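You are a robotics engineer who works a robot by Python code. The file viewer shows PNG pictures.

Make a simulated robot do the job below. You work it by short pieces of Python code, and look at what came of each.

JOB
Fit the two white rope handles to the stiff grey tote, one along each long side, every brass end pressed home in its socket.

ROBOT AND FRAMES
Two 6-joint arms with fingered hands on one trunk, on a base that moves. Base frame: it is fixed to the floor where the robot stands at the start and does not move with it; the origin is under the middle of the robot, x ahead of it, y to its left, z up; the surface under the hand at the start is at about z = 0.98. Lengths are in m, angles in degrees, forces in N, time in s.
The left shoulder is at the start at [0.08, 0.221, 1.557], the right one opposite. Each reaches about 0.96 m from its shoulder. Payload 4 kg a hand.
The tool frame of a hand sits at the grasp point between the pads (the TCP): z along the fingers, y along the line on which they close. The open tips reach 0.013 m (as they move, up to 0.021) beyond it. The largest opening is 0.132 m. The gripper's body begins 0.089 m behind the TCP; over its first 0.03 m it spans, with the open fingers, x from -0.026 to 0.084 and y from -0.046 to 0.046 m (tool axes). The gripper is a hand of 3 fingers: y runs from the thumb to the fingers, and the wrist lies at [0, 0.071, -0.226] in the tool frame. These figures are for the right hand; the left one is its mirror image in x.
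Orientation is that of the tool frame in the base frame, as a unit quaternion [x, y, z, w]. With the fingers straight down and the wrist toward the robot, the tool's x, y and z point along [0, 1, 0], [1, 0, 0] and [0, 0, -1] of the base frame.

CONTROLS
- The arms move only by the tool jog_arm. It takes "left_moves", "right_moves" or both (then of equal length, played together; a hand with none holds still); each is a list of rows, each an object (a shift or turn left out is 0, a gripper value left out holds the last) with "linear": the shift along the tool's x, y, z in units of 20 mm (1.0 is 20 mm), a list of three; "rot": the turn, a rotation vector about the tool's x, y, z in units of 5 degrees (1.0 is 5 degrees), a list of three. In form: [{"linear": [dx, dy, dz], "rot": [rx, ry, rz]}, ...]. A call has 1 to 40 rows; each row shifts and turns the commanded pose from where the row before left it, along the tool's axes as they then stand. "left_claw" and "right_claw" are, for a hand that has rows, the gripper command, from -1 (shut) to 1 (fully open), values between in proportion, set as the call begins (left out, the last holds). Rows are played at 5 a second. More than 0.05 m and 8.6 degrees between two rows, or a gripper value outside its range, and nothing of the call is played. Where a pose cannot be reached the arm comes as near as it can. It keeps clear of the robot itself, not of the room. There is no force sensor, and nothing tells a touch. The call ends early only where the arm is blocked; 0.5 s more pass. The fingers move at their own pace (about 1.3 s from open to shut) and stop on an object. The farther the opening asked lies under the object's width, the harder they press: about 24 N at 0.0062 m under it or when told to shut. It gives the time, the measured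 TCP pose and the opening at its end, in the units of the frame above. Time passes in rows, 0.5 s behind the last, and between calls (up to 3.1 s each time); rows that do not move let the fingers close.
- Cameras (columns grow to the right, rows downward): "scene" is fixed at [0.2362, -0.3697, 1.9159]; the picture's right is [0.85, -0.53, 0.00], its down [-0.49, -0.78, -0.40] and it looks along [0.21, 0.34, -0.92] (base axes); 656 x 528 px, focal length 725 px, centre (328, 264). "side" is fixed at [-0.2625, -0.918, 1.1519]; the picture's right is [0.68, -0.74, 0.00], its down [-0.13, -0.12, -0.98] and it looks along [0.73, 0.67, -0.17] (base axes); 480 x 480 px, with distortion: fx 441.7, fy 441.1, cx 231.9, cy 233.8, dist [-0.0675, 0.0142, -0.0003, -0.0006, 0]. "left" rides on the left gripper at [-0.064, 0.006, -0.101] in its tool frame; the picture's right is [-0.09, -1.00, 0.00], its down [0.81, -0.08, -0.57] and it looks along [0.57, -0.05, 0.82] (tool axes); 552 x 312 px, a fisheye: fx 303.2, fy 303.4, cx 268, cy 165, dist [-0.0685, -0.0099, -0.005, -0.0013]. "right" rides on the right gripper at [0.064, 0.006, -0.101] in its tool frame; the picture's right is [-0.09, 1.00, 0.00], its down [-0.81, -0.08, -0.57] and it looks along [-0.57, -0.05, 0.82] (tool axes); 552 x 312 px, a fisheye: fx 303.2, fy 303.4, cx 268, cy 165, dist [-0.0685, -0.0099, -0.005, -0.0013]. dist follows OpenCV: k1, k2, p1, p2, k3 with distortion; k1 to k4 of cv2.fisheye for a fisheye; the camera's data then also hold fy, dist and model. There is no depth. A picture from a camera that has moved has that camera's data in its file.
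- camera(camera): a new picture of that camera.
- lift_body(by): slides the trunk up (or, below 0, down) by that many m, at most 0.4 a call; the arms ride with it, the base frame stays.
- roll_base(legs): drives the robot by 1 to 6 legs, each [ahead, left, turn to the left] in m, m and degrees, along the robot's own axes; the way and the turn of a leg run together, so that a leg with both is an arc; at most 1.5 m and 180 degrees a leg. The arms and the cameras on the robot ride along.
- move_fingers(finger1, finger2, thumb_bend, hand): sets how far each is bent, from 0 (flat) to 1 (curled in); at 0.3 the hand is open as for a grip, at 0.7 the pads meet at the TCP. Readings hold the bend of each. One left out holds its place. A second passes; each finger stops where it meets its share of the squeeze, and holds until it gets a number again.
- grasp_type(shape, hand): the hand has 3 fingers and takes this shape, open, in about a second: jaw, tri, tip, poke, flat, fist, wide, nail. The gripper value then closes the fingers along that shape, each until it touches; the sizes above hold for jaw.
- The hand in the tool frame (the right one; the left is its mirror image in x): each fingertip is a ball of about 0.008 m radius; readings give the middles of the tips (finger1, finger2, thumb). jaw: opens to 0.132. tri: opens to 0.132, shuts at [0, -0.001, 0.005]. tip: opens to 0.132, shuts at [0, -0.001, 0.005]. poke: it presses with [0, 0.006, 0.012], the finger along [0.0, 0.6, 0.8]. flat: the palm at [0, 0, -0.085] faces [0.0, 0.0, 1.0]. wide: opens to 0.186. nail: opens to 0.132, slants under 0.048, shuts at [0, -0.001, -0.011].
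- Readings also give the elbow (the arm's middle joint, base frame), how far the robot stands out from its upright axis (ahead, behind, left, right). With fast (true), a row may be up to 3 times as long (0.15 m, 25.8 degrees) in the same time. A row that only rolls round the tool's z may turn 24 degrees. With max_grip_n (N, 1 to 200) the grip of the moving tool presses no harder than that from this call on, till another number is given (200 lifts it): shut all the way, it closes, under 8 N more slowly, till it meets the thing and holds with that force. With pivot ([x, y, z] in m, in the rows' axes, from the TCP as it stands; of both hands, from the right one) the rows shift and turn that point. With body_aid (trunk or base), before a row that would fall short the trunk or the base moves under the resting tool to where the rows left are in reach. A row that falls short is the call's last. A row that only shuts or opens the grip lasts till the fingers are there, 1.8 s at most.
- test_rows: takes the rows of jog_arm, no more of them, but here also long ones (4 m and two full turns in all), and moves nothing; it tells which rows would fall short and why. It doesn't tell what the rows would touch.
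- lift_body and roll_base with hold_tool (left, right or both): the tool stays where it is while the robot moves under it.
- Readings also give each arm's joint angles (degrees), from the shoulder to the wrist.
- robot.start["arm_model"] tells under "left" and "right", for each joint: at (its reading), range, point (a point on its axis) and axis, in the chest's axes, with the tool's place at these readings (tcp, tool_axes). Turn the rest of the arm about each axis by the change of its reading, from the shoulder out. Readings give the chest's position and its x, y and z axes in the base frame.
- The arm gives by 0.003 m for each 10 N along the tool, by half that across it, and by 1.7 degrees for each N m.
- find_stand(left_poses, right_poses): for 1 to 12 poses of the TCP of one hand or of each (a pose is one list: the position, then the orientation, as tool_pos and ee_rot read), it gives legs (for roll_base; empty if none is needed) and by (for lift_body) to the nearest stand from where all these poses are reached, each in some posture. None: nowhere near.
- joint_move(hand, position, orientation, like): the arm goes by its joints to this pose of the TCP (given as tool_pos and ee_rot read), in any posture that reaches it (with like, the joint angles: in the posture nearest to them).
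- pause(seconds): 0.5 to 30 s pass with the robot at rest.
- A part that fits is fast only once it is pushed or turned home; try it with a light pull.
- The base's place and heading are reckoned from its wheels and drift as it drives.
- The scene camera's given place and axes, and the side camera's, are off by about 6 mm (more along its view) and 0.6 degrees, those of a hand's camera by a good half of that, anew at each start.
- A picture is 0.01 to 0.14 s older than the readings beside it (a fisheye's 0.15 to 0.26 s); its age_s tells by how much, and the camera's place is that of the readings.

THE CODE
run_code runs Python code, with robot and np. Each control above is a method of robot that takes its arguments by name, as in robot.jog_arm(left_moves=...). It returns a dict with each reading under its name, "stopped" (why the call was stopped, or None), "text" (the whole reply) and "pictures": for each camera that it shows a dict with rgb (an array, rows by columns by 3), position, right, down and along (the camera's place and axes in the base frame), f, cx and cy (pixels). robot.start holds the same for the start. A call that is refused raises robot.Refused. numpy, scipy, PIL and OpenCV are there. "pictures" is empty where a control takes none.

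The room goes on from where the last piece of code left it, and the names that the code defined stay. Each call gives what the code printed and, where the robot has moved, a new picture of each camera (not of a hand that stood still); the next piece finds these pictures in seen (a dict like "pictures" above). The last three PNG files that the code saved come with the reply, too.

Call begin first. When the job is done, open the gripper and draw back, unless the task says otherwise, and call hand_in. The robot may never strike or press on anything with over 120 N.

Request:
begin()

```text
The code runs in /workdir/runs/start0.
time: 0.0
left_tool_pos: [0.5829, 0.0916, 0.9417]
left_ee_rot: [0.707, 0.707, 0.0, -0.002]
left_grip_width: 0.1321
left_shape: jaw
left_bend: [0.3, 0.3, 0.3]
left_fingertips: [[-0.0112, 0.0743, 0.0056], [0.0119, 0.0744, 0.0053], [-0.0003, -0.0755, 0.004]]
left_joint angles: [-12.6, 38.4, 0.0, 38.0, 8.9, -115.4, 13.6]
left_elbow: [0.334, 0.1626, 1.2861]
right_tool_pos: [0.3348, -0.705, 0.9954]
right_ee_rot: [0.707, 0.707, 0.0, -0.002]
right_grip_width: 0.1321
right_shape: jaw
right_bend: [0.3, 0.3, 0.3]
right_fingertips: [[0.012, 0.0731, 0.0052], [-0.0115, 0.0745, 0.0047], [-0.0005, -0.0749, 0.0034]]
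right_joint angles: [56.2, 33.9, 0.0, 55.1, -34.6, -110.2, -62.3]
right_elbow: [0.2139, -0.4225, 1.2688]
trunk travel left (down, up): [-0.809, 0.031]
robot x, y, heading: [0.0017, -0.0007, 0.0]
stands out: [0.716, 0.29, 0.304, 0.759]
chest position: [0.0047, -0.0016, 1.5567]
chest axes: [[1.0, 0.0001, -0.0024], [-0.0001, 1.0, 0.0013], [0.0024, -0.0013, 1.0]]
at 0 s; pictures: scene, right, left, side
```

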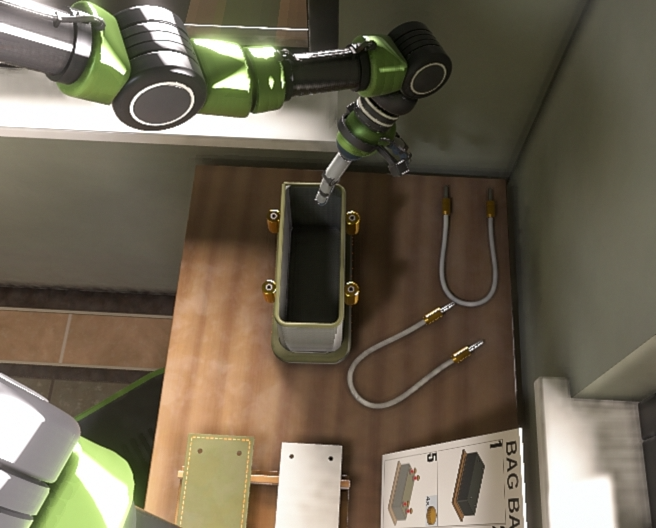

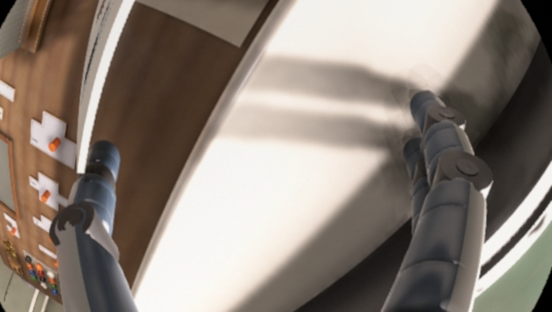

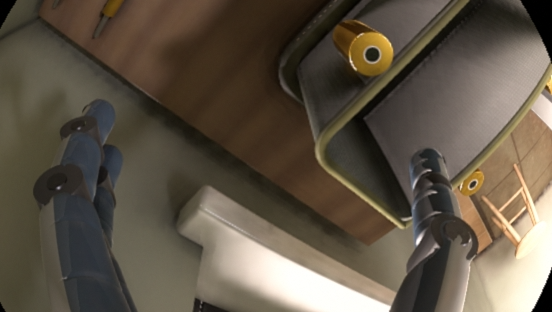

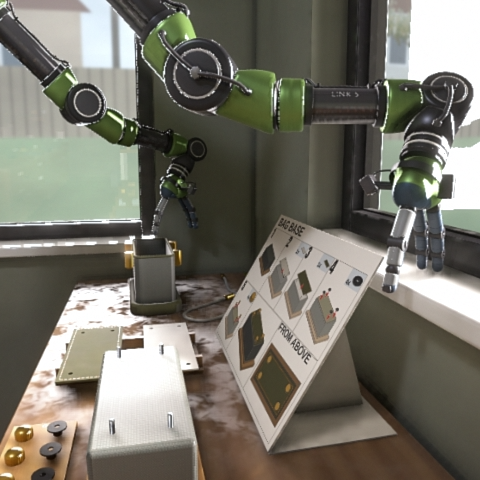

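```python
import json, cv2
from PIL import Image
s=robot.start
for k,v in s.items():
    if k!='pictures': print(k, v)
for k,p in s['pictures'].items():
    print(k,{a:(b if a!='rgb' else b.shape) for a,b in p.items()})
im=Image.fromarray(s['pictures']['scene']['rgb'])
im.crop((240,160,540,430)).resize((1200,1080),Image.LANCZOS).save('a.png')
im=Image.fromarray(s['pictures']['side']['rgb'])
im.crop((80,180,300,380)).resize((1100,1000),Image.LANCZOS).save('b.png')
im=Image.fromarray(s['pictures']['left']['rgb'])
im.resize((1656,936),Image.LANCZOS).save('c.png')
```

```text
stopped None
text time: 0.0
left_tool_pos: [0.5829, 0.0916, 0.9417]
left_ee_rot: [0.707, 0.707, 0.0, -0.002]
left_grip_width: 0.1321
left_shape: jaw
left_bend: [0.3, 0.3, 0.3]
left_fingertips: [[-0.0112, 0.0743, 0.0056], [0.0119, 0.0744, 0.0053], [-0.0003, -0.0755, 0.004]]
left_joint angles: [-12.6, 38.4, 0.0, 38.0, 8.9, -115.4, 13.6]
left_elbow: [0.334, 0.1626, 1.2861]
right_tool_pos: [0.3348, -0.705, 0.9954]
right_ee_rot: [0.707, 0.707, 0.0, -0.002]
right_grip_width: 0.1321
right_shape: jaw
right_bend: [0.3, 0.3, 0.3]
right_fingertips: [[0.012, 0.0731, 0.0052], [-0.0115, 0.0745, 0.0047], [-0.0005, -0.0749, 0.0034]]
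right_joint angles: [56.2, 33.9, 0.0, 55.1, -34.6, -110.2, -62.3]
right_elbow: [0.2139, -0.4225, 1.2688]
trunk travel left (down, up): [-0.809, 0.031]
robot x, y, heading: [0.0017, -0.0007, 0.0]
stands out: [0.716, 0.29, 0.304, 0.759]
chest position: [0.0047, -0.0016, 1.5567]
chest axes: [[1.0, 0.0001, -0.0024], [-0.0001, 1.0, 0.0013], [0.0024, -0.0013, 1.0]]
time 0.0
left_tool_pos [0.5829, 0.0916, 0.9417]
left_ee_rot [0.707, 0.707, 0.0, -0.002]
left_grip_width 0.1321
left_shape jaw
left_bend [0.3, 0.3, 0.3]
left_fingertips [[-0.0112, 0.0743, 0.0056], [0.0119, 0.0744, 0.0053], [-0.0003, -0.0755, 0.004]]
left_joint angles [-12.6, 38.4, 0.0, 38.0, 8.9, -115.4, 13.6]
left_elbow [0.334, 0.1626, 1.2861]
right_tool_pos [0.3348, -0.705, 0.9954]
right_ee_rot [0.707, 0.707, 0.0, -0.002]
right_grip_width 0.1321
right_shape jaw
right_bend [0.3, 0.3, 0.3]
right_fingertips [[0.012, 0.0731, 0.0052], [-0.0115, 0.0745, 0.0047], [-0.0005, -0.0749, 0.0034]]
right_joint angles [56.2, 33.9, 0.0, 55.1, -34.6, -110.2, -62.3]
right_elbow [0.2139, -0.4225, 1.2688]
trunk travel left (down, up) [-0.809, 0.031]
robot x, y, heading [0.0017, -0.0007, 0.0]
stands out [0.716, 0.29, 0.304, 0.759]
chest position [0.0047, -0.0016, 1.5567]
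chest axes [[1.0, 0.0001, -0.0024], [-0.0001, 1.0, 0.0013], [0.0024, -0.0013, 1.0]]
arm_model {'left': {'at': [-12.64, 38.39, 0.0, 38.03, 8.93, -115.38, 13.6], 'range': [[-107.0, 107.0], [-66.0, 124.0], [0.0, 0.0], [2.0, 147.0], [-164.0, 164.0], [-115.0, 115.0], [-172.0, 172.0]], 'point': [[0.076, 0.2229, 0.1037], [0.0762, 0.2228, 0.0], [0.1446, 0.2074, -0.088], [0.3331, 0.165, -0.2696], [0.4284, 0.1436, -0.332], [0.6491, 0.094, -0.386], [0.6043, 0.094, -0.4398]], 'axis': [[-0.0024, 0.0013, 1.0], [-0.2189, -0.9757, 0.0007], [0.0, 0.0, 0.0], [-0.2189, -0.9757, 0.0007], [-0.949, 0.2131, 0.2323], [-0.181, -0.9717, 0.1517], [0.6399, 0.0007, 0.7685]], 'slides': [False, False, False, False, False, False, False], 'tcp': [0.5792, 0.0938, -0.6118], 'tool_axes': [[0.0003, 1.0, -0.0012], [1.0, -0.0003, 0.0038], [0.0038, -0.0012, -1.0]]}, 'right': {'at': [56.19, 33.92, 0.0, 55.12, -34.6, -110.16, -62.26], 'range': [[-107.0, 107.0], [-66.0, 124.0], [0.0, 0.0], [2.0, 147.0], [-164.0, 164.0], [-115.0, 115.0], [-172.0, 172.0]], 'point': [[0.076, -0.2187, 0.1042], [0.0762, -0.2188, 0.0006], [0.1114, -0.2711, -0.0926], [0.2109, -0.4193, -0.2888], [0.2715, -0.5097, -0.3283], [0.4009, -0.7029, -0.3317], [0.3561, -0.703, -0.3855]], 'axis': [[0.0024, -0.0013, -1.0], [-0.8309, -0.5564, -0.0013], [0.0, 0.0, 0.0], [-0.8309, -0.5564, -0.0013], [0.5564, -0.8308, -0.0144], [-0.68, -0.4652, 0.5667], [-0.64, -0.0004, -0.7683]], 'slides': [False, False, False, False, False, False, False], 'tcp': [0.331, -0.703, -0.5575], 'tool_axes': [[-0.0001, 1.0, -0.0005], [1.0, 0.0001, 0.0036], [0.0036, -0.0005, -1.0]]}}
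scene {'position': array([ 0.2362, -0.3697,  1.9159]), 'right': array([ 0.8461, -0.533 ,  0.    ]), 'down': array([-0.4886, -0.7756, -0.3997]), 'along': array([ 0.2131,  0.3382, -0.9166]), 'f': 725.3, 'cx': 328.0, 'cy': 264.0, 'age_s': 0.119, 'rgb': (528, 656, 3)}
right {'position': array([ 0.3426, -0.6415,  1.0974]), 'right': array([ 9.959e-01, -9.080e-02, -8.000e-04]), 'down': array([-0.074 , -0.8164,  0.5726]), 'along': array([-0.0527, -0.5702, -0.8198]), 'f': 303.2, 'cx': 268.0, 'cy': 165.0, 'fy': 303.4, 'dist': array([-0.0685, -0.0099, -0.005 , -0.0013]), 'model': 'fisheye', 'age_s': 0.222, 'rgb': (312, 552, 3)}
left {'position': array([0.5898, 0.0276, 1.0426]), 'right': array([-9.957e-01, -9.230e-02,  7.000e-04]), 'down': array([-0.075 ,  0.8138,  0.5764]), 'along': array([-0.0538,  0.5738, -0.8173]), 'f': 303.2, 'cx': 268.0, 'cy': 165.0, 'fy': 303.4, 'dist': array([-0.0685, -0.0099, -0.005 , -0.0013]), 'model': 'fisheye', 'age_s': 0.212, 'rgb': (312, 552, 3)}
side {'position': array([-0.2625, -0.918 ,  1.1519]), 'right': array([ 0.6754, -0.7374,  0.    ]), 'down': array([-0.1286, -0.1178, -0.9847]), 'along': array([ 0.7261,  0.665 , -0.1744]), 'f': 441.7, 'cx': 231.9, 'cy': 233.8, 'fy': 441.1, 'dist': array([-0.0675,  0.0142, -0.0003, -0.0006,  0.    ]), 'model': 'radial', 'age_s': 0.1, 'rgb': (480, 480, 3)}
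at 0 s; pictures: a.png, b.png, c.png
```

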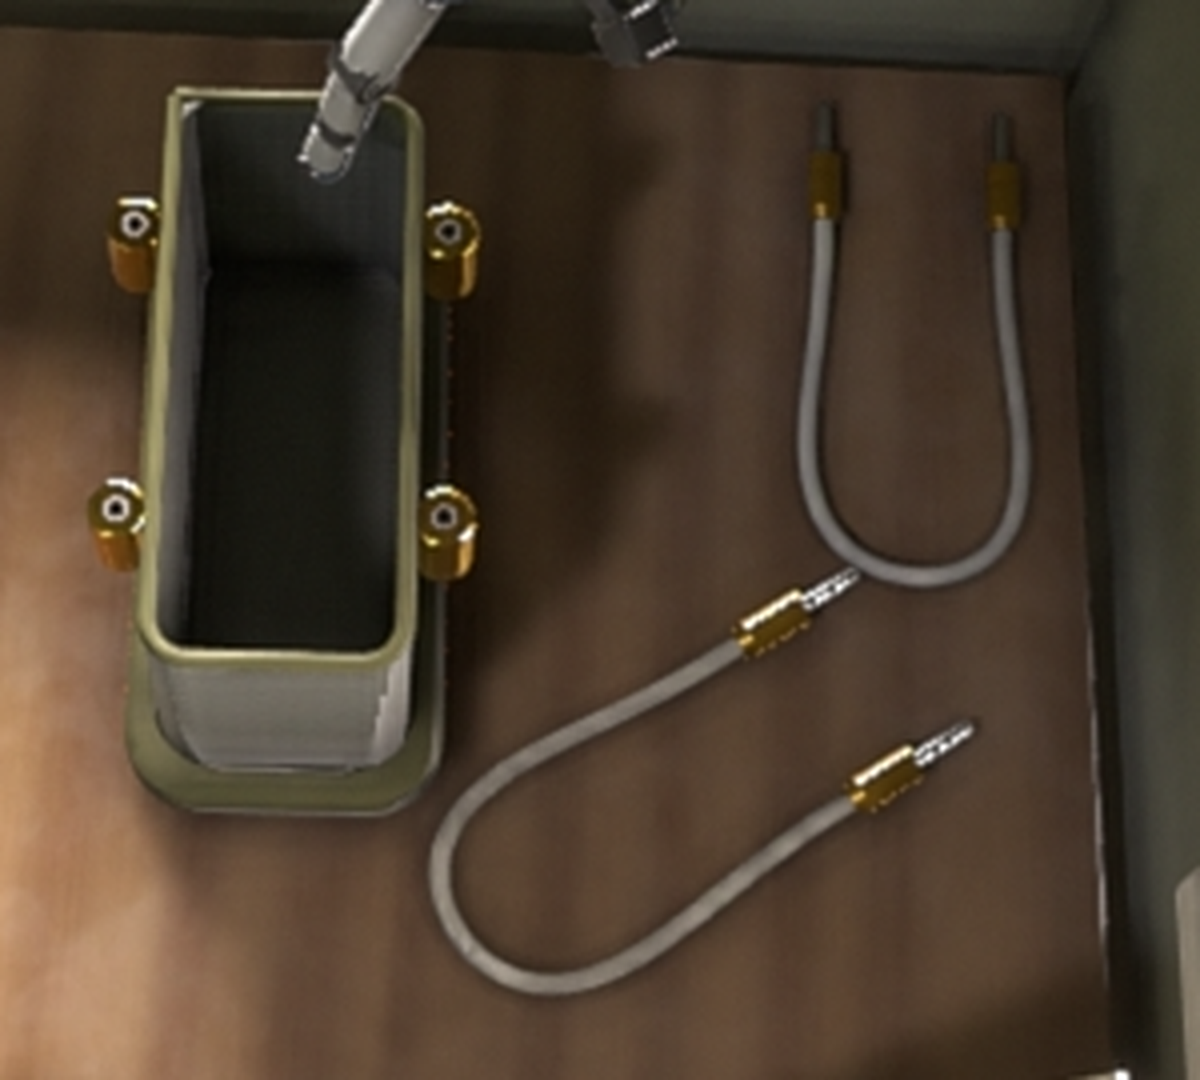

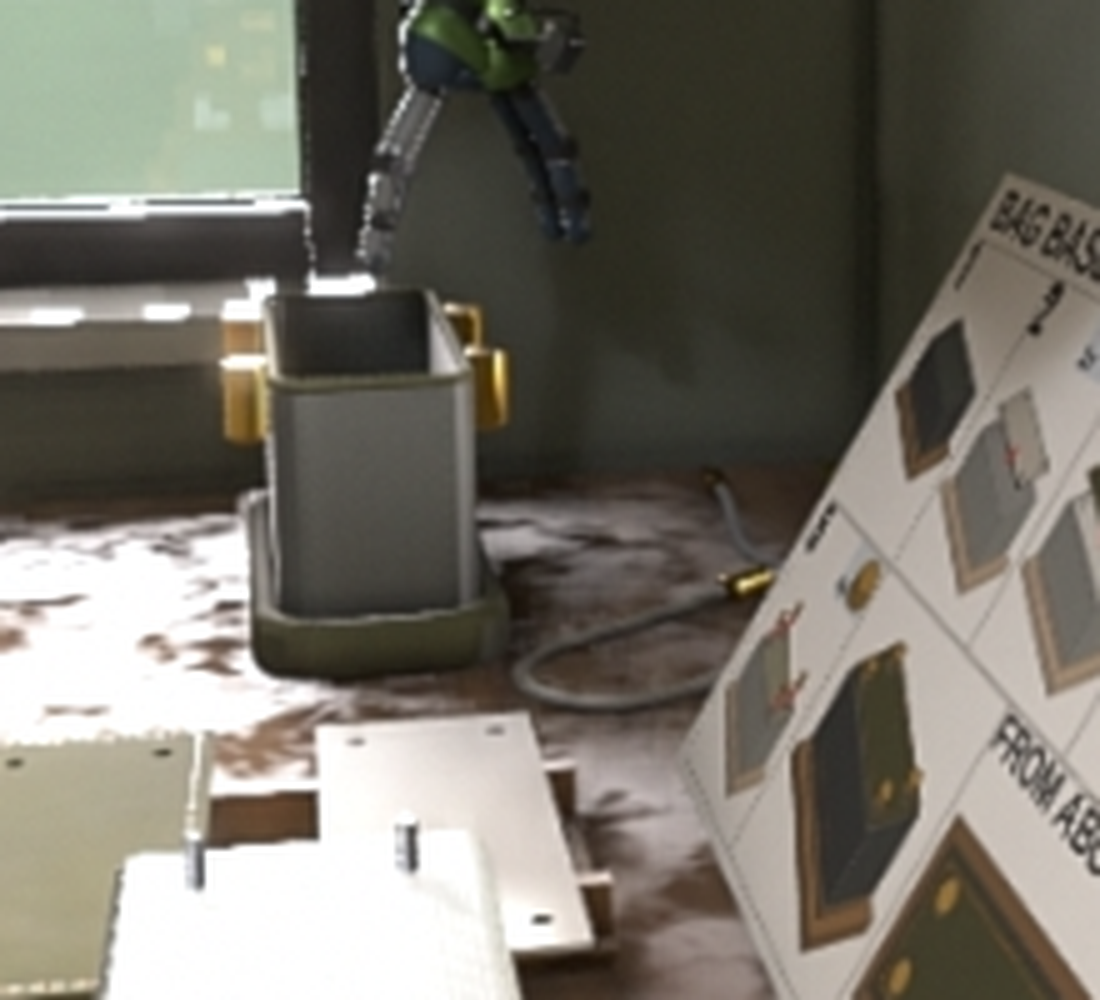

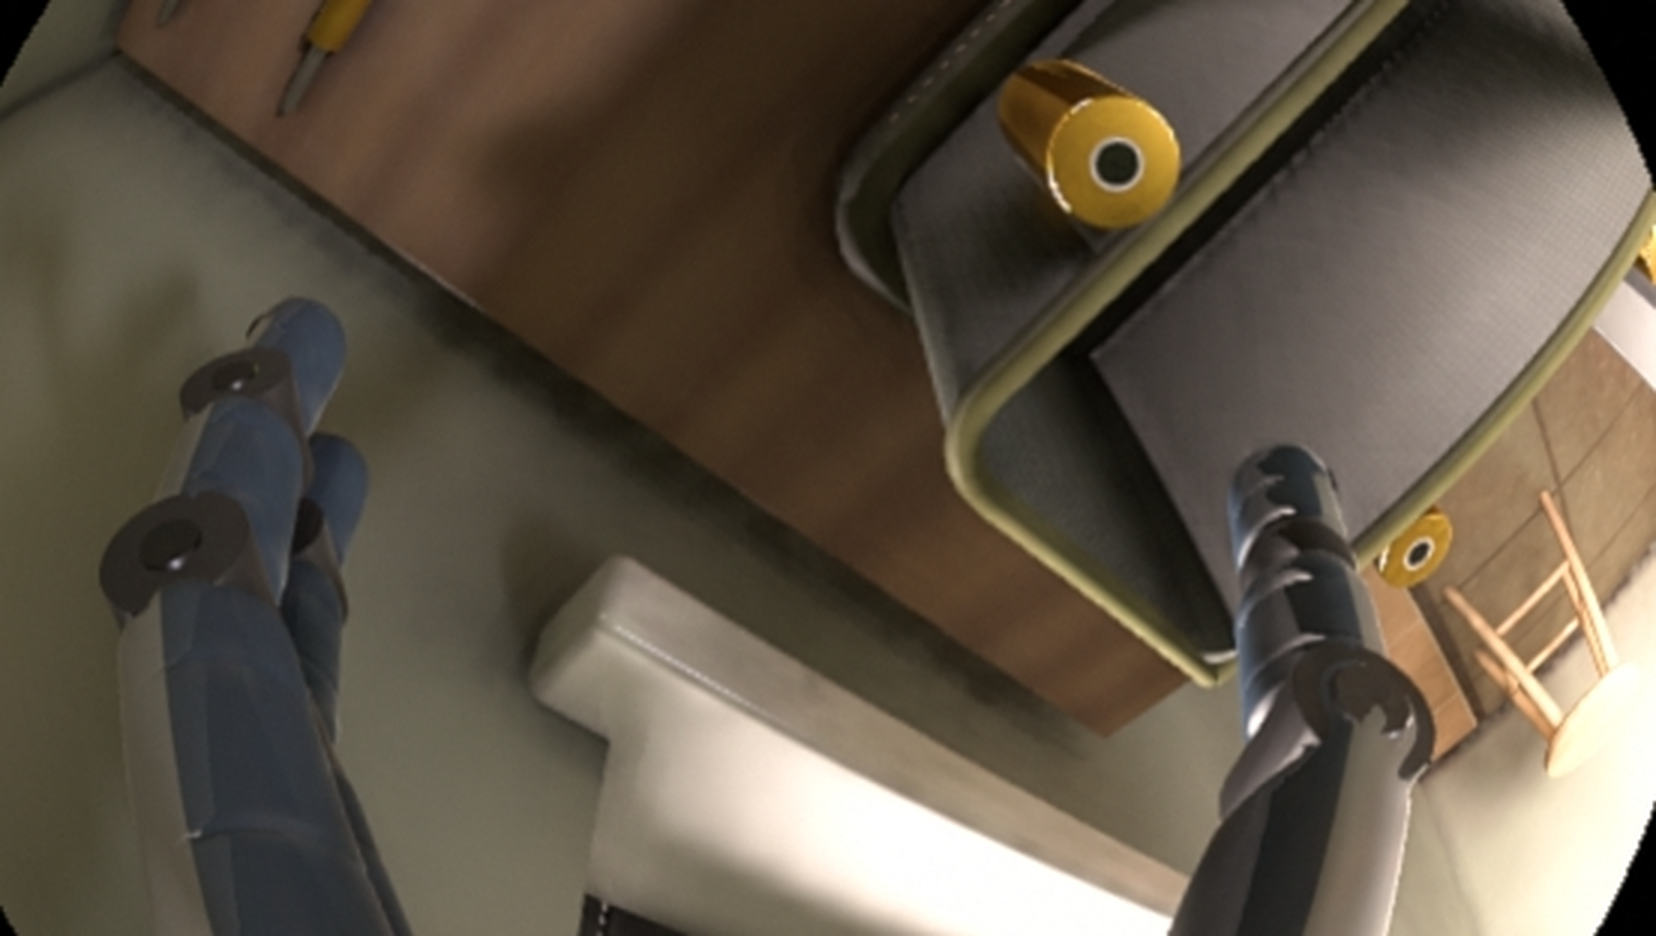

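```python
from scipy.spatial.transform import Rotation as Rot
from scipy.optimize import least_squares
np.set_printoptions(precision=4,suppress=True,linewidth=160)
def Rcam(p):
    R=np.array([p['right'],p['down'],p['along']],float).T
    u,_,vt=np.linalg.svd(R); return u@vt
def ray(p,uv):
    u,v=uv
    fx=p['f']; fy=p.get('fy',fx)
    K=np.array([[fx,0,p['cx']],[0,fy,p['cy']],[0,0,1.]])
    m=p.get('model')
    if m=='fisheye':
        x=(u-p['cx'])/fx; y=(v-p['cy'])/fy; td=np.hypot(x,y); k=p['dist']
        t=td
        for _ in range(30):
            f=t*(1+k[0]*t**2+k[1]*t**4+k[2]*t**6+k[3]*t**8)-td
            df=1+3*k[0]*t**2+5*k[1]*t**4+7*k[2]*t**6+9*k[3]*t**8
            t-=f/df
        d=np.array([np.sin(t)*x/max(td,1e-9),np.sin(t)*y/max(td,1e-9),np.cos(t)])
    elif m=='radial':
        q=cv2.undistortPoints(np.array([[[u,v]]],float),K,np.array(p['dist'],float))[0,0]
        d=np.array([q[0],q[1],1.])
    else:
        d=np.array([(u-p['cx'])/fx,(v-p['cy'])/fy,1.])
    d=Rcam(p)@d
    return np.array(p['position'],float), d/np.linalg.norm(d)
def proj(p,X):
    c=Rcam(p).T@(np.array(X,float)-p['position'])
    fx=p['f']; fy=p.get('fy',fx); m=p.get('model')
    if m=='fisheye':
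        r=np.hypot(c[0],c[1]); t=np.arctan2(r,c[2]); k=p['dist']
        td=t*(1+k[0]*t**2+k[1]*t**4+k[2]*t**6+k[3]*t**8)
        x,y=c[0]/max(r,1e-12)*td,c[1]/max(r,1e-12)*td
    elif m=='radial':
        x,y=c[0]/c[2],c[1]/c[2]; k1,k2,p1,p2,k3=p['dist']; r2=x*x+y*y
        s=1+k1*r2+k2*r2**2+k3*r2**3
        x,y=x*s+2*p1*x*y+p2*(r2+2*x*x), y*s+p1*(r2+2*y*y)+2*p2*x*y
    else:
        x,y=c[0]/c[2],c[1]/c[2]
    return np.array([fx*x+p['cx'],fy*y+p['cy']])
def tri(obs):
    A=np.zeros((3,3));b=np.zeros(3)
    rs=[ray(p,uv) for p,uv in obs]
    for o,d in rs:
        M=np.eye(3)-np.outer(d,d);A+=M;b+=M@o
    X=np.linalg.solve(A,b)
    return X,np.array([np.linalg.norm(np.cross(X-o,d)) for o,d in rs])
def onz(p,uv,z):
    o,d=ray(p,uv); return o+d*(z-o[2])/d[2]
P0=s['pictures']
sc=lambda x,y:(240+x/4-0.5,160+y/4-0.5)
sd=lambda x,y:(80+x/5-0.5,180+y/5-0.5)
lf=lambda x,y:(x/3-0.5,y/3-0.5)
print('far right',tri([(P0['scene'],sc(449,231)),(P0['left'],lf(1116,163)),(P0['side'],sd(462,308))]))
print('far left',tri([(P0['scene'],sc(135,222)),(P0['left'],lf(1418,553))]))
print('near right',tri([(P0['scene'],sc(443,516)),(P0['side'],sd(487,352))]))
print('near left',tri([(P0['scene'],sc(117,508)),(P0['side'],sd(243,362))]))
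print('corner',tri([(P0['scene'],sc(1068,75)),(P0['left'],lf(118,48))]))
print('corner2',tri([(P0['scene'],(196,165)),(P0['left'],lf(1108,737))]))
print('tip',tri([(P0['scene'],sc(825,102)),(P0['left'],lf(283,112))]))
print('plug',tri([(P0['scene'],sc(772,622)),(P0['side'],sd(750,583))]))
```

```text
far right (array([0.5412, 0.0512, 0.9104]), array([0.0034, 0.0027, 0.0011]))
far left (array([0.4418, 0.1176, 0.9147]), array([0.0022, 0.0022]))
near right (array([ 0.476 , -0.0484,  0.9085]), array([0.0017, 0.0017]))
near left (array([0.373 , 0.0199, 0.9093]), array([0.0034, 0.0034]))
corner (array([0.883 , 0.0335, 0.7418]), array([0.0002, 0.0002]))
corner2 (array([0.4051, 0.3545, 0.7648]), array([0.0017, 0.0017]))
tip (array([0.7732, 0.0775, 0.7557]), array([0.0006, 0.0006]))
plug (array([ 0.6015, -0.118 ,  0.7672]), array([0.0003, 0.0003]))
at 0 s; pictures: none, as the robot has not moved
```

```python
S=P0['scene']
zt=0.755
a=np.array([0.548,0.8365,0]); a/=np.linalg.norm(a); b=np.array([a[1],-a[0],0])
def ab(X): return np.array([X@b,X@a,X[2]])
pts={'tab FL':(196,165),'tab FR':(507,179),'tab NL':(145,510),'tab NR':(523,428),
'A1 tip':sc(825,102),'A1 sh':sc(825,152),'A1 end':sc(824,217),'A2 tip':sc(1001,113),'A2 sh':sc(1002,163),'A2 end':sc(1003,229),'A bend':sc(925,575),
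'B1 tip':sc(860,574),'B1 sh':sc(803,605),'B1 end':sc(741,640),'B2 tip':sc(973,727),'B2 sh':sc(916,761),'B2 end':sc(855,795),'B bend':sc(445,900),
'plates':(281,443),'plate2':(341,446),'green':(190,434)}
for k,uv in pts.items():
    X=onz(S,uv,zt+(0.007 if k[0] in 'AB' else 0)); print(k,X,ab(X))
for k,uv in {'sFR':sc(449,231),'sFL':sc(135,222),'sNR':sc(443,516),'sNL':sc(117,508),'rimFL':sc(172,92),'rimFR':sc(422,100),'rimNL':sc(142,662),'rimNR':sc(412,668)}.items():
    X=onz(S,uv,0.91); print(k,X,ab(X))
print('sill',ab(onz(S,(537,378),0.98)),ab(onz(S,(568,378),0.98)),ab(onz(S,(337,143),0.98)),ab(onz(S,(0,130),0.98)))
X,e=tri([(S,(522,428)),(P0['side'],(281,215))]); print('sign top',X,ab(X),e)
X,e=tri([(S,(382,455)),(P0['side'],(216,332))]); print('sign bot',X,ab(X),e)
X,e=tri([(S,(337,143)),(P0['left'],lf(610,615))]); print('sill end',X,ab(X),e)
print('L',ab(np.array(s['left_tool_pos'])),'R',ab(np.array(s['right_tool_pos'])))
print('cam',ab(S['position']),ab(P0['side']['position']))
```

```text
tab FL [0.4056 0.3589 0.755 ] [0.1426 0.5225 0.755 ]
tab FR [0.8757 0.0274 0.755 ] [0.7175 0.5028 0.755 ]
tab NL [ 0.0529 -0.1384  0.755 ] [ 0.1201 -0.0868  0.755 ]
tab NR [ 0.6167 -0.3472  0.755 ] [0.7061 0.0475 0.755 ]
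A1 tip [0.7697 0.0745 0.762 ] [0.603  0.4841 0.762 ]
A1 sh [0.7545 0.0535 0.762 ] [0.6017 0.4582 0.762 ]
A1 end [0.7346 0.027  0.762 ] [0.5997 0.4251 0.762 ]
A2 tip [0.834  0.0272 0.762 ] [0.6827 0.4798 0.762 ]
A2 sh [0.8187 0.0064 0.762 ] [0.6813 0.454  0.762 ]
A2 end [ 0.7987 -0.0205  0.762 ] [0.6794 0.4205 0.762 ]
A bend [ 0.6705 -0.1344  0.762 ] [0.6345 0.255  0.762 ]
B1 tip [ 0.6475 -0.1194  0.762 ] [0.607 0.255 0.762]
B1 sh [ 0.6189 -0.1178  0.762 ] [0.5822 0.2406 0.762 ]
B1 end [ 0.5877 -0.1166  0.762 ] [0.5555 0.2245 0.762 ]
B2 tip [ 0.6471 -0.199   0.762 ] [0.6503 0.1881 0.762 ]
B2 sh [ 0.6183 -0.1982  0.762 ] [0.6258 0.173  0.762 ]
B2 end [ 0.5885 -0.1965  0.762 ] [0.5999 0.1581 0.762 ]
B bend [ 0.4222 -0.1436  0.762 ] [0.4318 0.1112 0.762 ]
plates [ 0.2793 -0.1624  0.755 ] [0.3226 0.0172 0.755 ]
plate2 [ 0.3568 -0.2167  0.755 ] [0.4172 0.0143 0.755 ]
green [ 0.1645 -0.0734  0.755 ] [0.1778 0.0287 0.755 ]
sFR [0.5436 0.0489 0.91  ] [0.4279 0.3388 0.91  ]
sFL [0.4422 0.1174 0.91  ] [0.3056 0.3406 0.91  ]
sNR [ 0.4768 -0.05    0.91  ] [0.4263 0.2195 0.91  ]
sNL [0.3757 0.0176 0.91  ] [0.3046 0.2206 0.91  ]
rimFL [0.4842 0.1597 0.91  ] [0.3175 0.3989 0.91  ]
rimFR [0.5663 0.1036 0.91  ] [0.4169 0.397  0.91  ]
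rimNL [ 0.3528 -0.0395  0.91  ] [0.3168 0.1603 0.91  ]
rimNR [ 0.4349 -0.094   0.91  ] [0.4153 0.1597 0.91  ]
sill [0.6711 0.0693 0.98  ] [0.712  0.0701 0.98  ] [0.403  0.4289 0.98  ] [-0.1132  0.4431  0.98  ]
sign top [ 0.525  -0.3487  1.0237] [ 0.6303 -0.004   1.0237] [0.0039 0.0039]
sign bot [ 0.4018 -0.2627  0.7631] [0.48   0.0005 0.7631] [0.001 0.001]
sill end [0.6279 0.2173 0.8387] [0.4062 0.5259 0.8387] [0.0051 0.0051]
L [0.4374 0.396  0.9417] R [ 0.6664 -0.4063  0.9954]
cam [ 0.4002 -0.1798  1.9159] [ 0.2835 -0.9117  1.1519]
at 0 s; pictures: none, as the robot has not moved
```

```python
lib = r'''
import numpy as np, cv2
from PIL import Image, ImageDraw
from scipy.spatial.transform import Rotation as Rot
from scipy.optimize import least_squares
AM=robot.start['arm_model']
Zv=np.array([0,0,1.])
TB=np.array([b,a,Zv]).T   # table->base
def T2B(X): return TB@np.array(X,float)
def B2T(X): return TB.T@np.array(X,float)
ST={'r':robot.start}
def upd(r):
    ST['r']=r
    if r.get('stopped'): print('STOPPED:',r['stopped'])
    return r
def pose(h,r=None):
    r=r or ST['r']
    return np.array(r[h+'_tool_pos'],float), Rot.from_quat(r[h+'_ee_rot']).as_matrix()
def chest(r=None):
    r=r or ST['r']
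    Rc=np.array(r['chest axes'],float).T
    u,_,vt=np.linalg.svd(Rc)
    return np.array(r['chest position'],float), u@vt
def rodr(ax,t):
    K=np.array([[0,-ax[2],ax[1]],[ax[2],0,-ax[0]],[-ax[1],ax[0],0]])
    return np.eye(3)+np.sin(t)*K+(1-np.cos(t))*K@K
def fk(h,q,ch=None):
    m=AM[h]; pc,Rc=ch or chest()
    R=Rc.copy(); t=pc.copy(); pts=[]
    for i in range(7):
        p=np.array(m['point'][i]); pts.append(R@p+t)
        if i==2: continue
        ax=np.array(m['axis'][i]); ax=ax/np.linalg.norm(ax)
        Ri=rodr(ax,np.radians(q[i]-m['at'][i]))
        t=t+R@(p-Ri@p); R=R@Ri
    Rt=np.array(m['tool_axes']).T
    return R@np.array(m['tcp'])+t, R@Rt, np.array(pts)
IDX=[0,1,3,4,5,6]
def ik(h,p,R,q0,ch=None):
    m=AM[h]; rg=np.array(m['range'])[IDX]
    def full(x):
        q=np.zeros(7); q[IDX]=x; return q
    def f(x):
        pp,RR,_=fk(h,full(x),ch)
        return np.r_[(pp-p)*1000,np.degrees(Rot.from_matrix(R.T@RR).as_rotvec())*3]
    x0=np.clip(np.array(q0,float)[IDX],rg[:,0]+1e-3,rg[:,1]-1e-3)
    o=least_squares(f,x0,bounds=(rg[:,0],rg[:,1]),max_nfev=60)
    return full(o.x),np.linalg.norm(o.fun)
def ikall(h,p,R,ch=None):
    out=[]
    for q5,q6 in [(0,-60),(0,60),(100,60),(-100,60),(100,-60),(-100,-60)]:
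        for q7 in (-100,100):
            q,e=ik(h,p,R,[0,30,0,60,q5,q6,q7],ch)
            if e<1 and not any(np.abs(q-o).max()<3 for o in out): out.append(q)
    return out
def margin(h,q):
    rg=np.array(AM[h]['range'])[IDX]; x=np.array(q)[IDX]
    return np.minimum(x-rg[:,0],rg[:,1]-x).min()
def rows_between(p0,R0,p1,R1,step=0.02,ang=5,n=None):
    rv=Rot.from_matrix(R0.T@R1).as_rotvec()
    if n is None: n=int(max(1,np.ceil(np.linalg.norm(p1-p0)/step),np.ceil(np.degrees(np.linalg.norm(rv))/ang)))
    rows=[];Rk=R0
    for k in range(n):
        rows.append({'linear':list(map(float,Rk.T@(p1-p0)/n/0.02)),'rot':list(map(float,np.degrees(rv)/n/5))})
        Rk=Rk@Rot.from_rotvec(rv/n).as_matrix()
    return rows
def jog(h,rows,claw=None,**kw):
    r=None
    for i in range(0,len(rows),40):
        k={h+'_moves':rows[i:i+40]}; k.update(kw)
        if claw is not None: k[h+'_claw']=claw
        r=upd(robot.jog_arm(**k))
        if r.get('stopped'): break
    return r
def goto(h,p,R=None,step=0.025,ang=6,claw=None,**kw):
    p0,R0=pose(h)
    if R is None: R=R0
    r=jog(h,rows_between(p0,R0,np.array(p,float),R,step,ang),claw,**kw)
    p1,R1=pose(h)
    print(h,'at T',B2T(p1),'err mm',(B2T(p1-p)*1000).round(1),'deg',np.degrees(Rot.from_matrix(R.T@R1).magnitude()).round(2),'q',r[h+'_joint angles'],'w',r[h+'_grip_width'])
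    return r
def mkR(z,y):
    "tool axes from z and y given in table axes"
    z=np.array(z,float); z/=np.linalg.norm(z); y=np.array(y,float); y=y-z*(y@z); y/=np.linalg.norm(y)
    return TB@np.array([np.cross(y,z),y,z]).T
def cam(n):
    r=robot.camera(camera=n); 
    return r['pictures'][n]
def show(p,name,box=None,k=3,marks=()):
    im=Image.fromarray(p['rgb']); 
    if box is None: box=(0,0)+im.size
    box=tuple(int(x) for x in box)
    im=im.crop(box); im=im.resize((im.size[0]*k,im.size[1]*k),Image.BICUBIC)
    d=ImageDraw.Draw(im)
    for m in marks:
        u,v=proj(p,m); x=(u+0.5-box[0])*k; y=(v+0.5-box[1])*k
        d.line((x-5,y,x+5,y),fill=(255,0,0)); d.line((x,y-5,x,y+5),fill=(255,0,0))
    im.save(name)
    return lambda x,y:(box[0]+x/k-0.5,box[1]+y/k-0.5)
'''
exec(lib)
for h in ('left','right'):
    p,R,pts=fk(h,s[h+'_joint angles']); print(p,pose(h)[0]); print(np.array([B2T(x) for x in pts]))
import time
t=time.time(); print(ikall('left',*pose('left')),time.time()-t)
```

```text
[0.5824 0.0936 0.9436] [0.5829 0.0916 0.9417]
[[-0.0535  0.2294  1.6605]
 [-0.0536  0.2294  1.5568]
 [ 0.0118  0.254   1.4686]
 [ 0.1922  0.3219  1.2866]
 [ 0.2835  0.3563  1.2239]
 [ 0.495   0.4359  1.1692]
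 [ 0.4574  0.4113  1.1155]]
[ 0.3341 -0.7034  0.9972] [ 0.3348 -0.705   0.9954]
[[ 0.1885 -0.14    1.6604]
 [ 0.1885 -0.14    1.5568]
 [ 0.2463 -0.1645  1.4635]
 [ 0.4101 -0.234   1.2668]
 [ 0.5102 -0.2764  1.2269]
 [ 0.7243 -0.3671  1.2228]
 [ 0.6867 -0.3917  1.1691]]
[array([ -12.8049,   39.299 ,    0.    ,   35.9774,    8.9038, -114.4873,   13.6636])] 0.6738197803497314
at 0 s; pictures: none, as the robot has not moved
```

```python
p,R=pose('left')
r=goto('left',p+np.array([0,0,0.03])+T2B([0.0,-0.0,0]),R)
print(r['text'])
p,R=pose('left')
print(robot.test_rows(left_moves=rows_between(p,R,p+T2B([0,-0.1,0.07]),R))['text'])
```

```text
left at T [0.4389 0.3962 0.9438] err mm [  1.5   0.1 -27.9] deg 0.0 q [-12.6, 38.4, 0.0, 38.3, 8.9, -115.7, 13.6] w 0.1321
time: 1.0
left_tool_pos: [0.5842, 0.0909, 0.9438]
left_ee_rot: [0.707, 0.707, 0.0, -0.002]
left_grip_width: 0.1321
left_shape: jaw
left_bend: [0.3, 0.3, 0.3]
left_fingertips: [[-0.0112, 0.0743, 0.0056], [0.0119, 0.0744, 0.0053], [-0.0003, -0.0755, 0.004]]
left_joint angles: [-12.6, 38.4, 0.0, 38.3, 8.9, -115.7, 13.6]
left_elbow: [0.336, 0.1667, 1.2866]
left hand out of reach, approached as far as the arm can: row 1 (row 1: joint 5 at its end (1 is at the shoulder); short by 0.013 m and 0.0 degrees)
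right_tool_pos: [0.3348, -0.705, 0.9957]
right_ee_rot: [0.707, 0.707, 0.001, -0.002]
right_grip_width: 0.1321
right_shape: jaw
right_bend: [0.3, 0.3, 0.3]
right_fingertips: [[0.012, 0.0731, 0.0052], [-0.0115, 0.0745, 0.0047], [-0.0005, -0.0749, 0.0034]]
right_joint angles: [56.2, 33.8, 0.0, 55.5, -34.7, -110.4, -62.4]
right_elbow: [0.215, -0.4195, 1.2656]
left joints allow a turn about the tool's z of: [180.0, -160.0]
trunk travel left (down, up): [-0.809, 0.031]
robot x, y, heading: [0.0017, -0.0007, 0.0]
stands out: [0.717, 0.29, 0.303, 0.759]
chest position: [0.0039, -0.0041, 1.5559]
chest axes: [[1.0, 0.0001, -0.0029], [-0.0001, 1.0, 0.0018], [0.0029, -0.0018, 1.0]]
left hand would fall short: row 1, 2, 3, 4, 5, 6, 7 (row 1: joint 5 at its end (1 is at the shoulder); short by 0.016 m and 0.0 degrees; no clear posture reaches the last pose from here; it does with the base 0.45 m ahead and 0.0 to the left; it does with the tool turned by [0.0, -30.0, 0.0] degrees about the base axes; with body_aid the robot looks for a place from which the rows are in reach)
left fingertips at the last pose, as now bent (base frame): [[0.602, -0.004, 1.011], [0.602, 0.02, 1.011], [0.453, 0.008, 1.012]]
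at 1 s; pictures: scene, side
```

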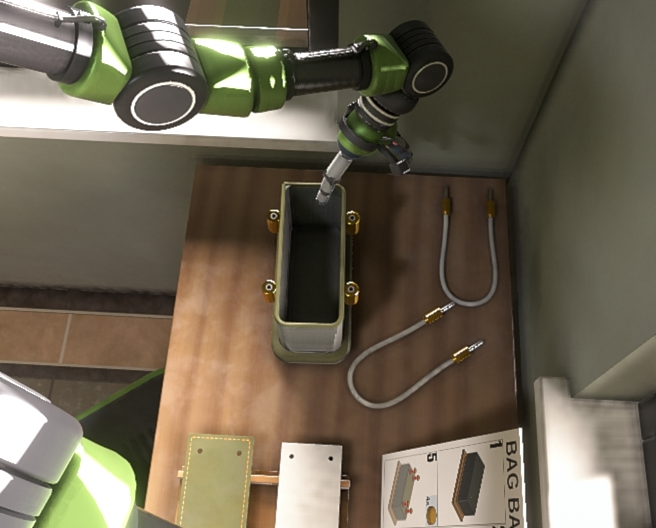

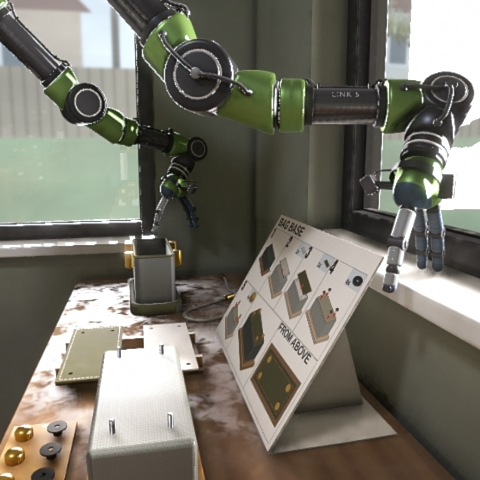

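```python
lib2=r'''
BOX={'table':([0.12,-1.2,0.70],[0.73,0.52,0.755]),
'wallU':([0.722,0.06,0],[1.2,1.0,2.5]),
'winU':([0.82,-1.5,0],[1.2,0.06,2.5]),
'sillU':([0.665,-1.5,0.92],[1.2,0.075,0.985]),
'wallV':([-1.5,0.54,0],[1.2,1.0,2.5]),
'sillV':([-1.5,0.50,0.80],[0.42,1.0,0.87]),
'tote':([0.315,0.157,0.75],[0.419,0.401,0.92]),
'tray':([0.295,0.14,0.75],[0.44,0.42,0.785]),
'sign1':([0.47,-0.40,0.75],[0.70,0.005,0.83]),
'sign2':([0.51,-0.40,0.75],[0.70,0.005,0.90]),
'sign3':([0.55,-0.40,0.75],[0.70,0.005,0.97]),
'sign4':([0.59,-0.40,0.75],[0.70,0.005,1.03]),
'plates':([0.16,-0.26,0.75],[0.44,0.03,0.79]),
'bag':([0.25,-0.62,0.75],[0.42,-0.28,0.94])}
def spheres(h,p,R,pts=None,w=0.03):
    sx=1 if h=='right' else -1
    L=[]
    for x,sg in ((0.012,1),(-0.012,1),(0,-1)):
        L.append((x,sg*(w/2+0.008),0.005,0.008))
        L.append((x,sg*(w/2+0.012),-0.02,0.009))
        L.append((x,sg*(w/4+0.03),-0.05,0.011))
        L.append((x,sg*0.034,-0.08,0.011))
    for y in (-0.022,0.022):
        L.append((0,y,-0.11,0.026))
    L+= [(0.064*sx,0.0,-0.108,0.024),(0.04*sx,0,-0.125,0.024),(0,0,-0.14,0.04),(0,0.025,-0.172,0.042),(0,0.071,-0.226,0.06)]
    L=np.array(L); C=p+L[:,:3]@R.T; rr=L[:,3]
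    if pts is not None:
        e,wv,sh=pts[3],pts[5],pts[1]
        ex=[e+(wv-e)*t for t in (0,0.25,0.5,0.75)]+[sh+(e-sh)*t for t in (0.4,0.7)]
        C=np.vstack([C,ex]); rr=np.r_[rr,0.075,0.06,0.05,0.045,0.06,0.06]
    return C,rr
def clear(h,p,R,pts=None,w=0.03,skip=(),first=0):
    C,rr=spheres(h,p,R,pts,w); C=(C@TB)[first:]; rr=rr[first:]
    best=(9,None,None)
    for k,(lo,hi) in BOX.items():
        if k in skip: continue
        d=np.linalg.norm(np.maximum(0,np.maximum(np.array(lo)-C,C-np.array(hi))),axis=1)-rr
        i=d.argmin()
        if d[i]<best[0]: best=(round(float(d[i]),4),k,int(i)+first)
    return best
def qnow(h): return np.array(ST['r'][h+'_joint angles'],float)
def other_clear(h,p,R,pts,w=0.03):
    o='left' if h=='right' else 'right'
    po,Ro,ptso=fk(o,qnow(o))
    C,r1=spheres(h,p,R,pts,w); D,r2=spheres(o,po,Ro,ptso,ST['r'][o+'_grip_width'])
    return round(float((np.linalg.norm(C[:,None]-D[None],axis=2)-r1[:,None]-r2[None]).min()),3)
def jplan(h,qs,w=None,step=0.025,ang=6,verbose=True):
    "qs: joint waypoints after the present posture -> rows"
    if w is None: w=ST['r'][h+'_grip_width']
    q0=qnow(h); path=[q0]
    for q1 in qs:
        q1=np.array(q1,float)
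        fine=[fk(h,q0+(q1-q0)*t) for t in np.linspace(0,1,21)]
        dl=max(np.linalg.norm(f1[0]-f0[0]) for f0,f1 in zip(fine,fine[1:]))*20
        da=max(np.degrees(Rot.from_matrix(f0[1].T@f1[1]).magnitude()) for f0,f1 in zip(fine,fine[1:]))*20
        n=int(np.ceil(max(dl/step,da/ang,np.abs(q1-q0).max()/8,1)))
        path+=[q0+(q1-q0)*(k+1)/n for k in range(n)]; q0=q1
    F=[fk(h,q) for q in path]; rows=[]
    for f0,f1 in zip(F,F[1:]): rows+=rows_between(f0[0],f0[1],f1[0],f1[1],n=1)
    cl=[clear(h,*f,w=w) for f in F]
    if verbose:
        print('rows',len(rows),'min clear',min(cl[1:]),'at',1+int(np.argmin([c[0] for c in cl[1:]])),'start',cl[0],'end',cl[-1],'other',min(other_clear(h,*f,w=w) for f in F))
        print('TCP path',np.array([B2T(f[0]) for f in F[::max(1,len(F)//6)]]).round(3).tolist())
    return rows
def lplan(h,wps,w=None,step=0.025,ang=6,verbose=True):
    "straight way through poses; checks posture and clearance"
    if w is None: w=ST['r'][h+'_grip_width']
    p0,R0=pose(h); q=qnow(h); rows=[]; cl=[]; mg=[]; oc=[]; er=0; dq=0
    for p1,R1 in wps:
        rs=rows_between(p0,R0,p1,R1,step,ang); n=len(rs); rv=Rot.from_matrix(R0.T@R1).as_rotvec()
        for k in range(1,n+1):
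            p=p0+(p1-p0)*k/n; R=R0@Rot.from_rotvec(rv*k/n).as_matrix()
            q2,e=ik(h,p,R,q); dq=max(dq,np.abs(q2-q).max()); q=q2; er=max(er,e)
            pts=fk(h,q)[2]; cl.append(clear(h,p,R,pts,w)); mg.append(margin(h,q)); oc.append(other_clear(h,p,R,pts,w))
        rows+=rs; p0,R0=p1,R1
    if verbose: print('rows',len(rows),'ikerr',round(er,1),'maxdq',round(dq,1),'margin',round(min(mg),1),'clear',min(cl),'at',int(np.argmin([c[0] for c in cl])),'other',min(oc),'qend',q.round(0))
    return rows
def rep(h):
    r=ST['r']; p,R=pose(h)
    print(h,'T',B2T(p),'z',B2T(R[:,2]).round(3),'y',B2T(R[:,1]).round(3),'q',r[h+'_joint angles'],'w',r[h+'_grip_width'],'t',r['time'])
    for l in r['text'].split('\n'):
        if ':' not in l[:32] or 'reach' in l or 'block' in l: print('  !',l)
'''
exec(lib2)
p,R=pose('left')
R1=Rot.from_euler('y',-20,degrees=True).as_matrix()@R
R2=Rot.from_euler('y',-35,degrees=True).as_matrix()@R
rows=lplan('left',[(p+T2B([0.02,-0.02,0.03]),R1),(T2B([0.47,0.30,1.02]),R2)])
print(robot.test_rows(left_moves=rows)['text'])
```

```text
rows 8 ikerr 5.4 maxdq 11.1 margin 0.0 clear (0.0121, 'tote', 8) at 0 other 0.362 qend [ -29.   13.    0.   90.    3. -108.   30.]
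left hand would fall short: row 1, 2 (row 1: joint 5 at its end (1 is at the shoulder); short by 0.009 m and 4.0 degrees; another posture of the arm reaches the last pose; with body_aid the robot looks for a place from which the rows are in reach)
left fingertips at the last pose, as now bent (base frame): [[0.62, -0.017, 1.06], [0.62, 0.007, 1.06], [0.497, -0.006, 0.976]]
at 1 s; pictures: scene, side
```

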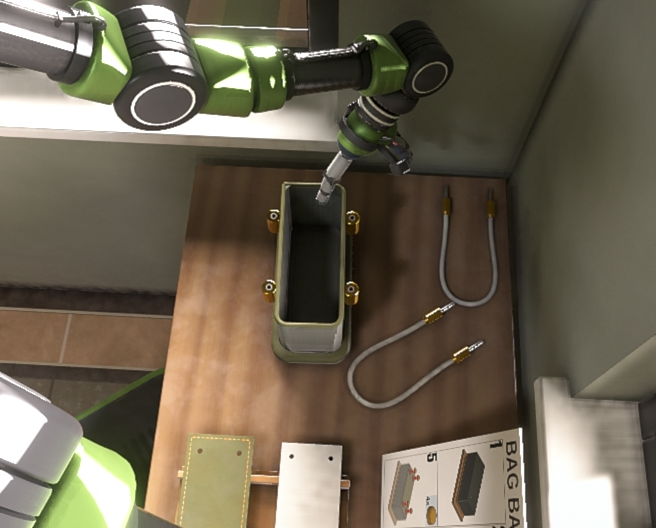

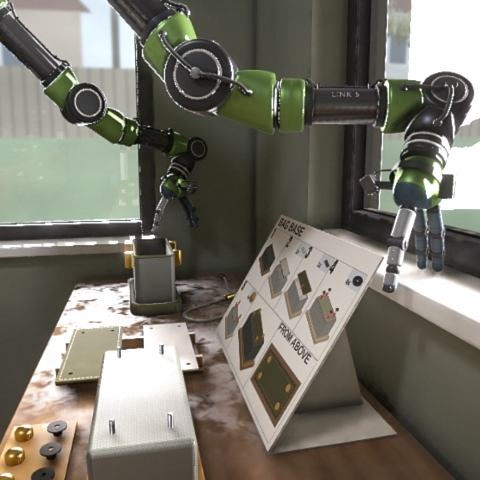

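```python
Rv=mkR([0.707,0,-0.707],[0,1,0]); pv=T2B([0.37,0.28,1.06])
sol=ikall('left',pv,Rv); print(np.array(sol).round(0))
qA=[-15,42,0,50,9,-112,14]
for q in sol:
    rows=jplan('left',[qA,q])
```

```text
[[  -8.  -14.    0.  116.   55.  -85.   51.]
 [  -8.  -14.    0.  116. -125.   85. -129.]]
rows 22 min clear (0.0196, 'tote', 8) at 1 start (0.0112, 'tote', 8) end (0.12, 'tote', 0) other 0.374
TCP path [[0.437, 0.395, 0.944], [0.488, 0.403, 0.982], [0.535, 0.409, 1.025], [0.538, 0.398, 1.018], [0.511, 0.377, 0.999], [0.475, 0.351, 0.997], [0.433, 0.322, 1.012], [0.386, 0.291, 1.045]]
rows 64 min clear (-0.011, 'wallV', 10) at 23 start (0.0112, 'tote', 8) end (0.12, 'tote', 0) other 0.374
TCP path [[0.437, 0.395, 0.944], [0.575, 0.441, 1.036], [0.628, 0.51, 1.082], [0.631, 0.49, 1.15], [0.592, 0.418, 1.17], [0.523, 0.345, 1.139], [0.422, 0.294, 1.083]]
at 1 s; pictures: none, as the robot has not moved
```

```python
rows=jplan('left',[qA,sol[0]])
r=jog('left',rows); rep('left')
L1=cam('left'); show(L1,'a.png',k=3)
```

```text
rows 22 min clear (0.0196, 'tote', 8) at 1 start (0.0112, 'tote', 8) end (0.12, 'tote', 0) other 0.374
TCP path [[0.437, 0.395, 0.944], [0.488, 0.403, 0.982], [0.535, 0.409, 1.025], [0.538, 0.398, 1.018], [0.511, 0.377, 0.999], [0.475, 0.351, 0.997], [0.433, 0.322, 1.012], [0.386, 0.291, 1.045]]
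left T [0.3712 0.2811 1.0616] z [ 0.705  0.002 -0.709] y [-0.002  1.     0.002] q [-8.0, -13.6, 0.0, 116.3, 54.6, -84.6, 51.5] w 0.1321 t 6.8
  ! left joints allow a turn about the tool's z of: [240.0, -90.0]
at 7 s; pictures: scene, left, side, a.png
```

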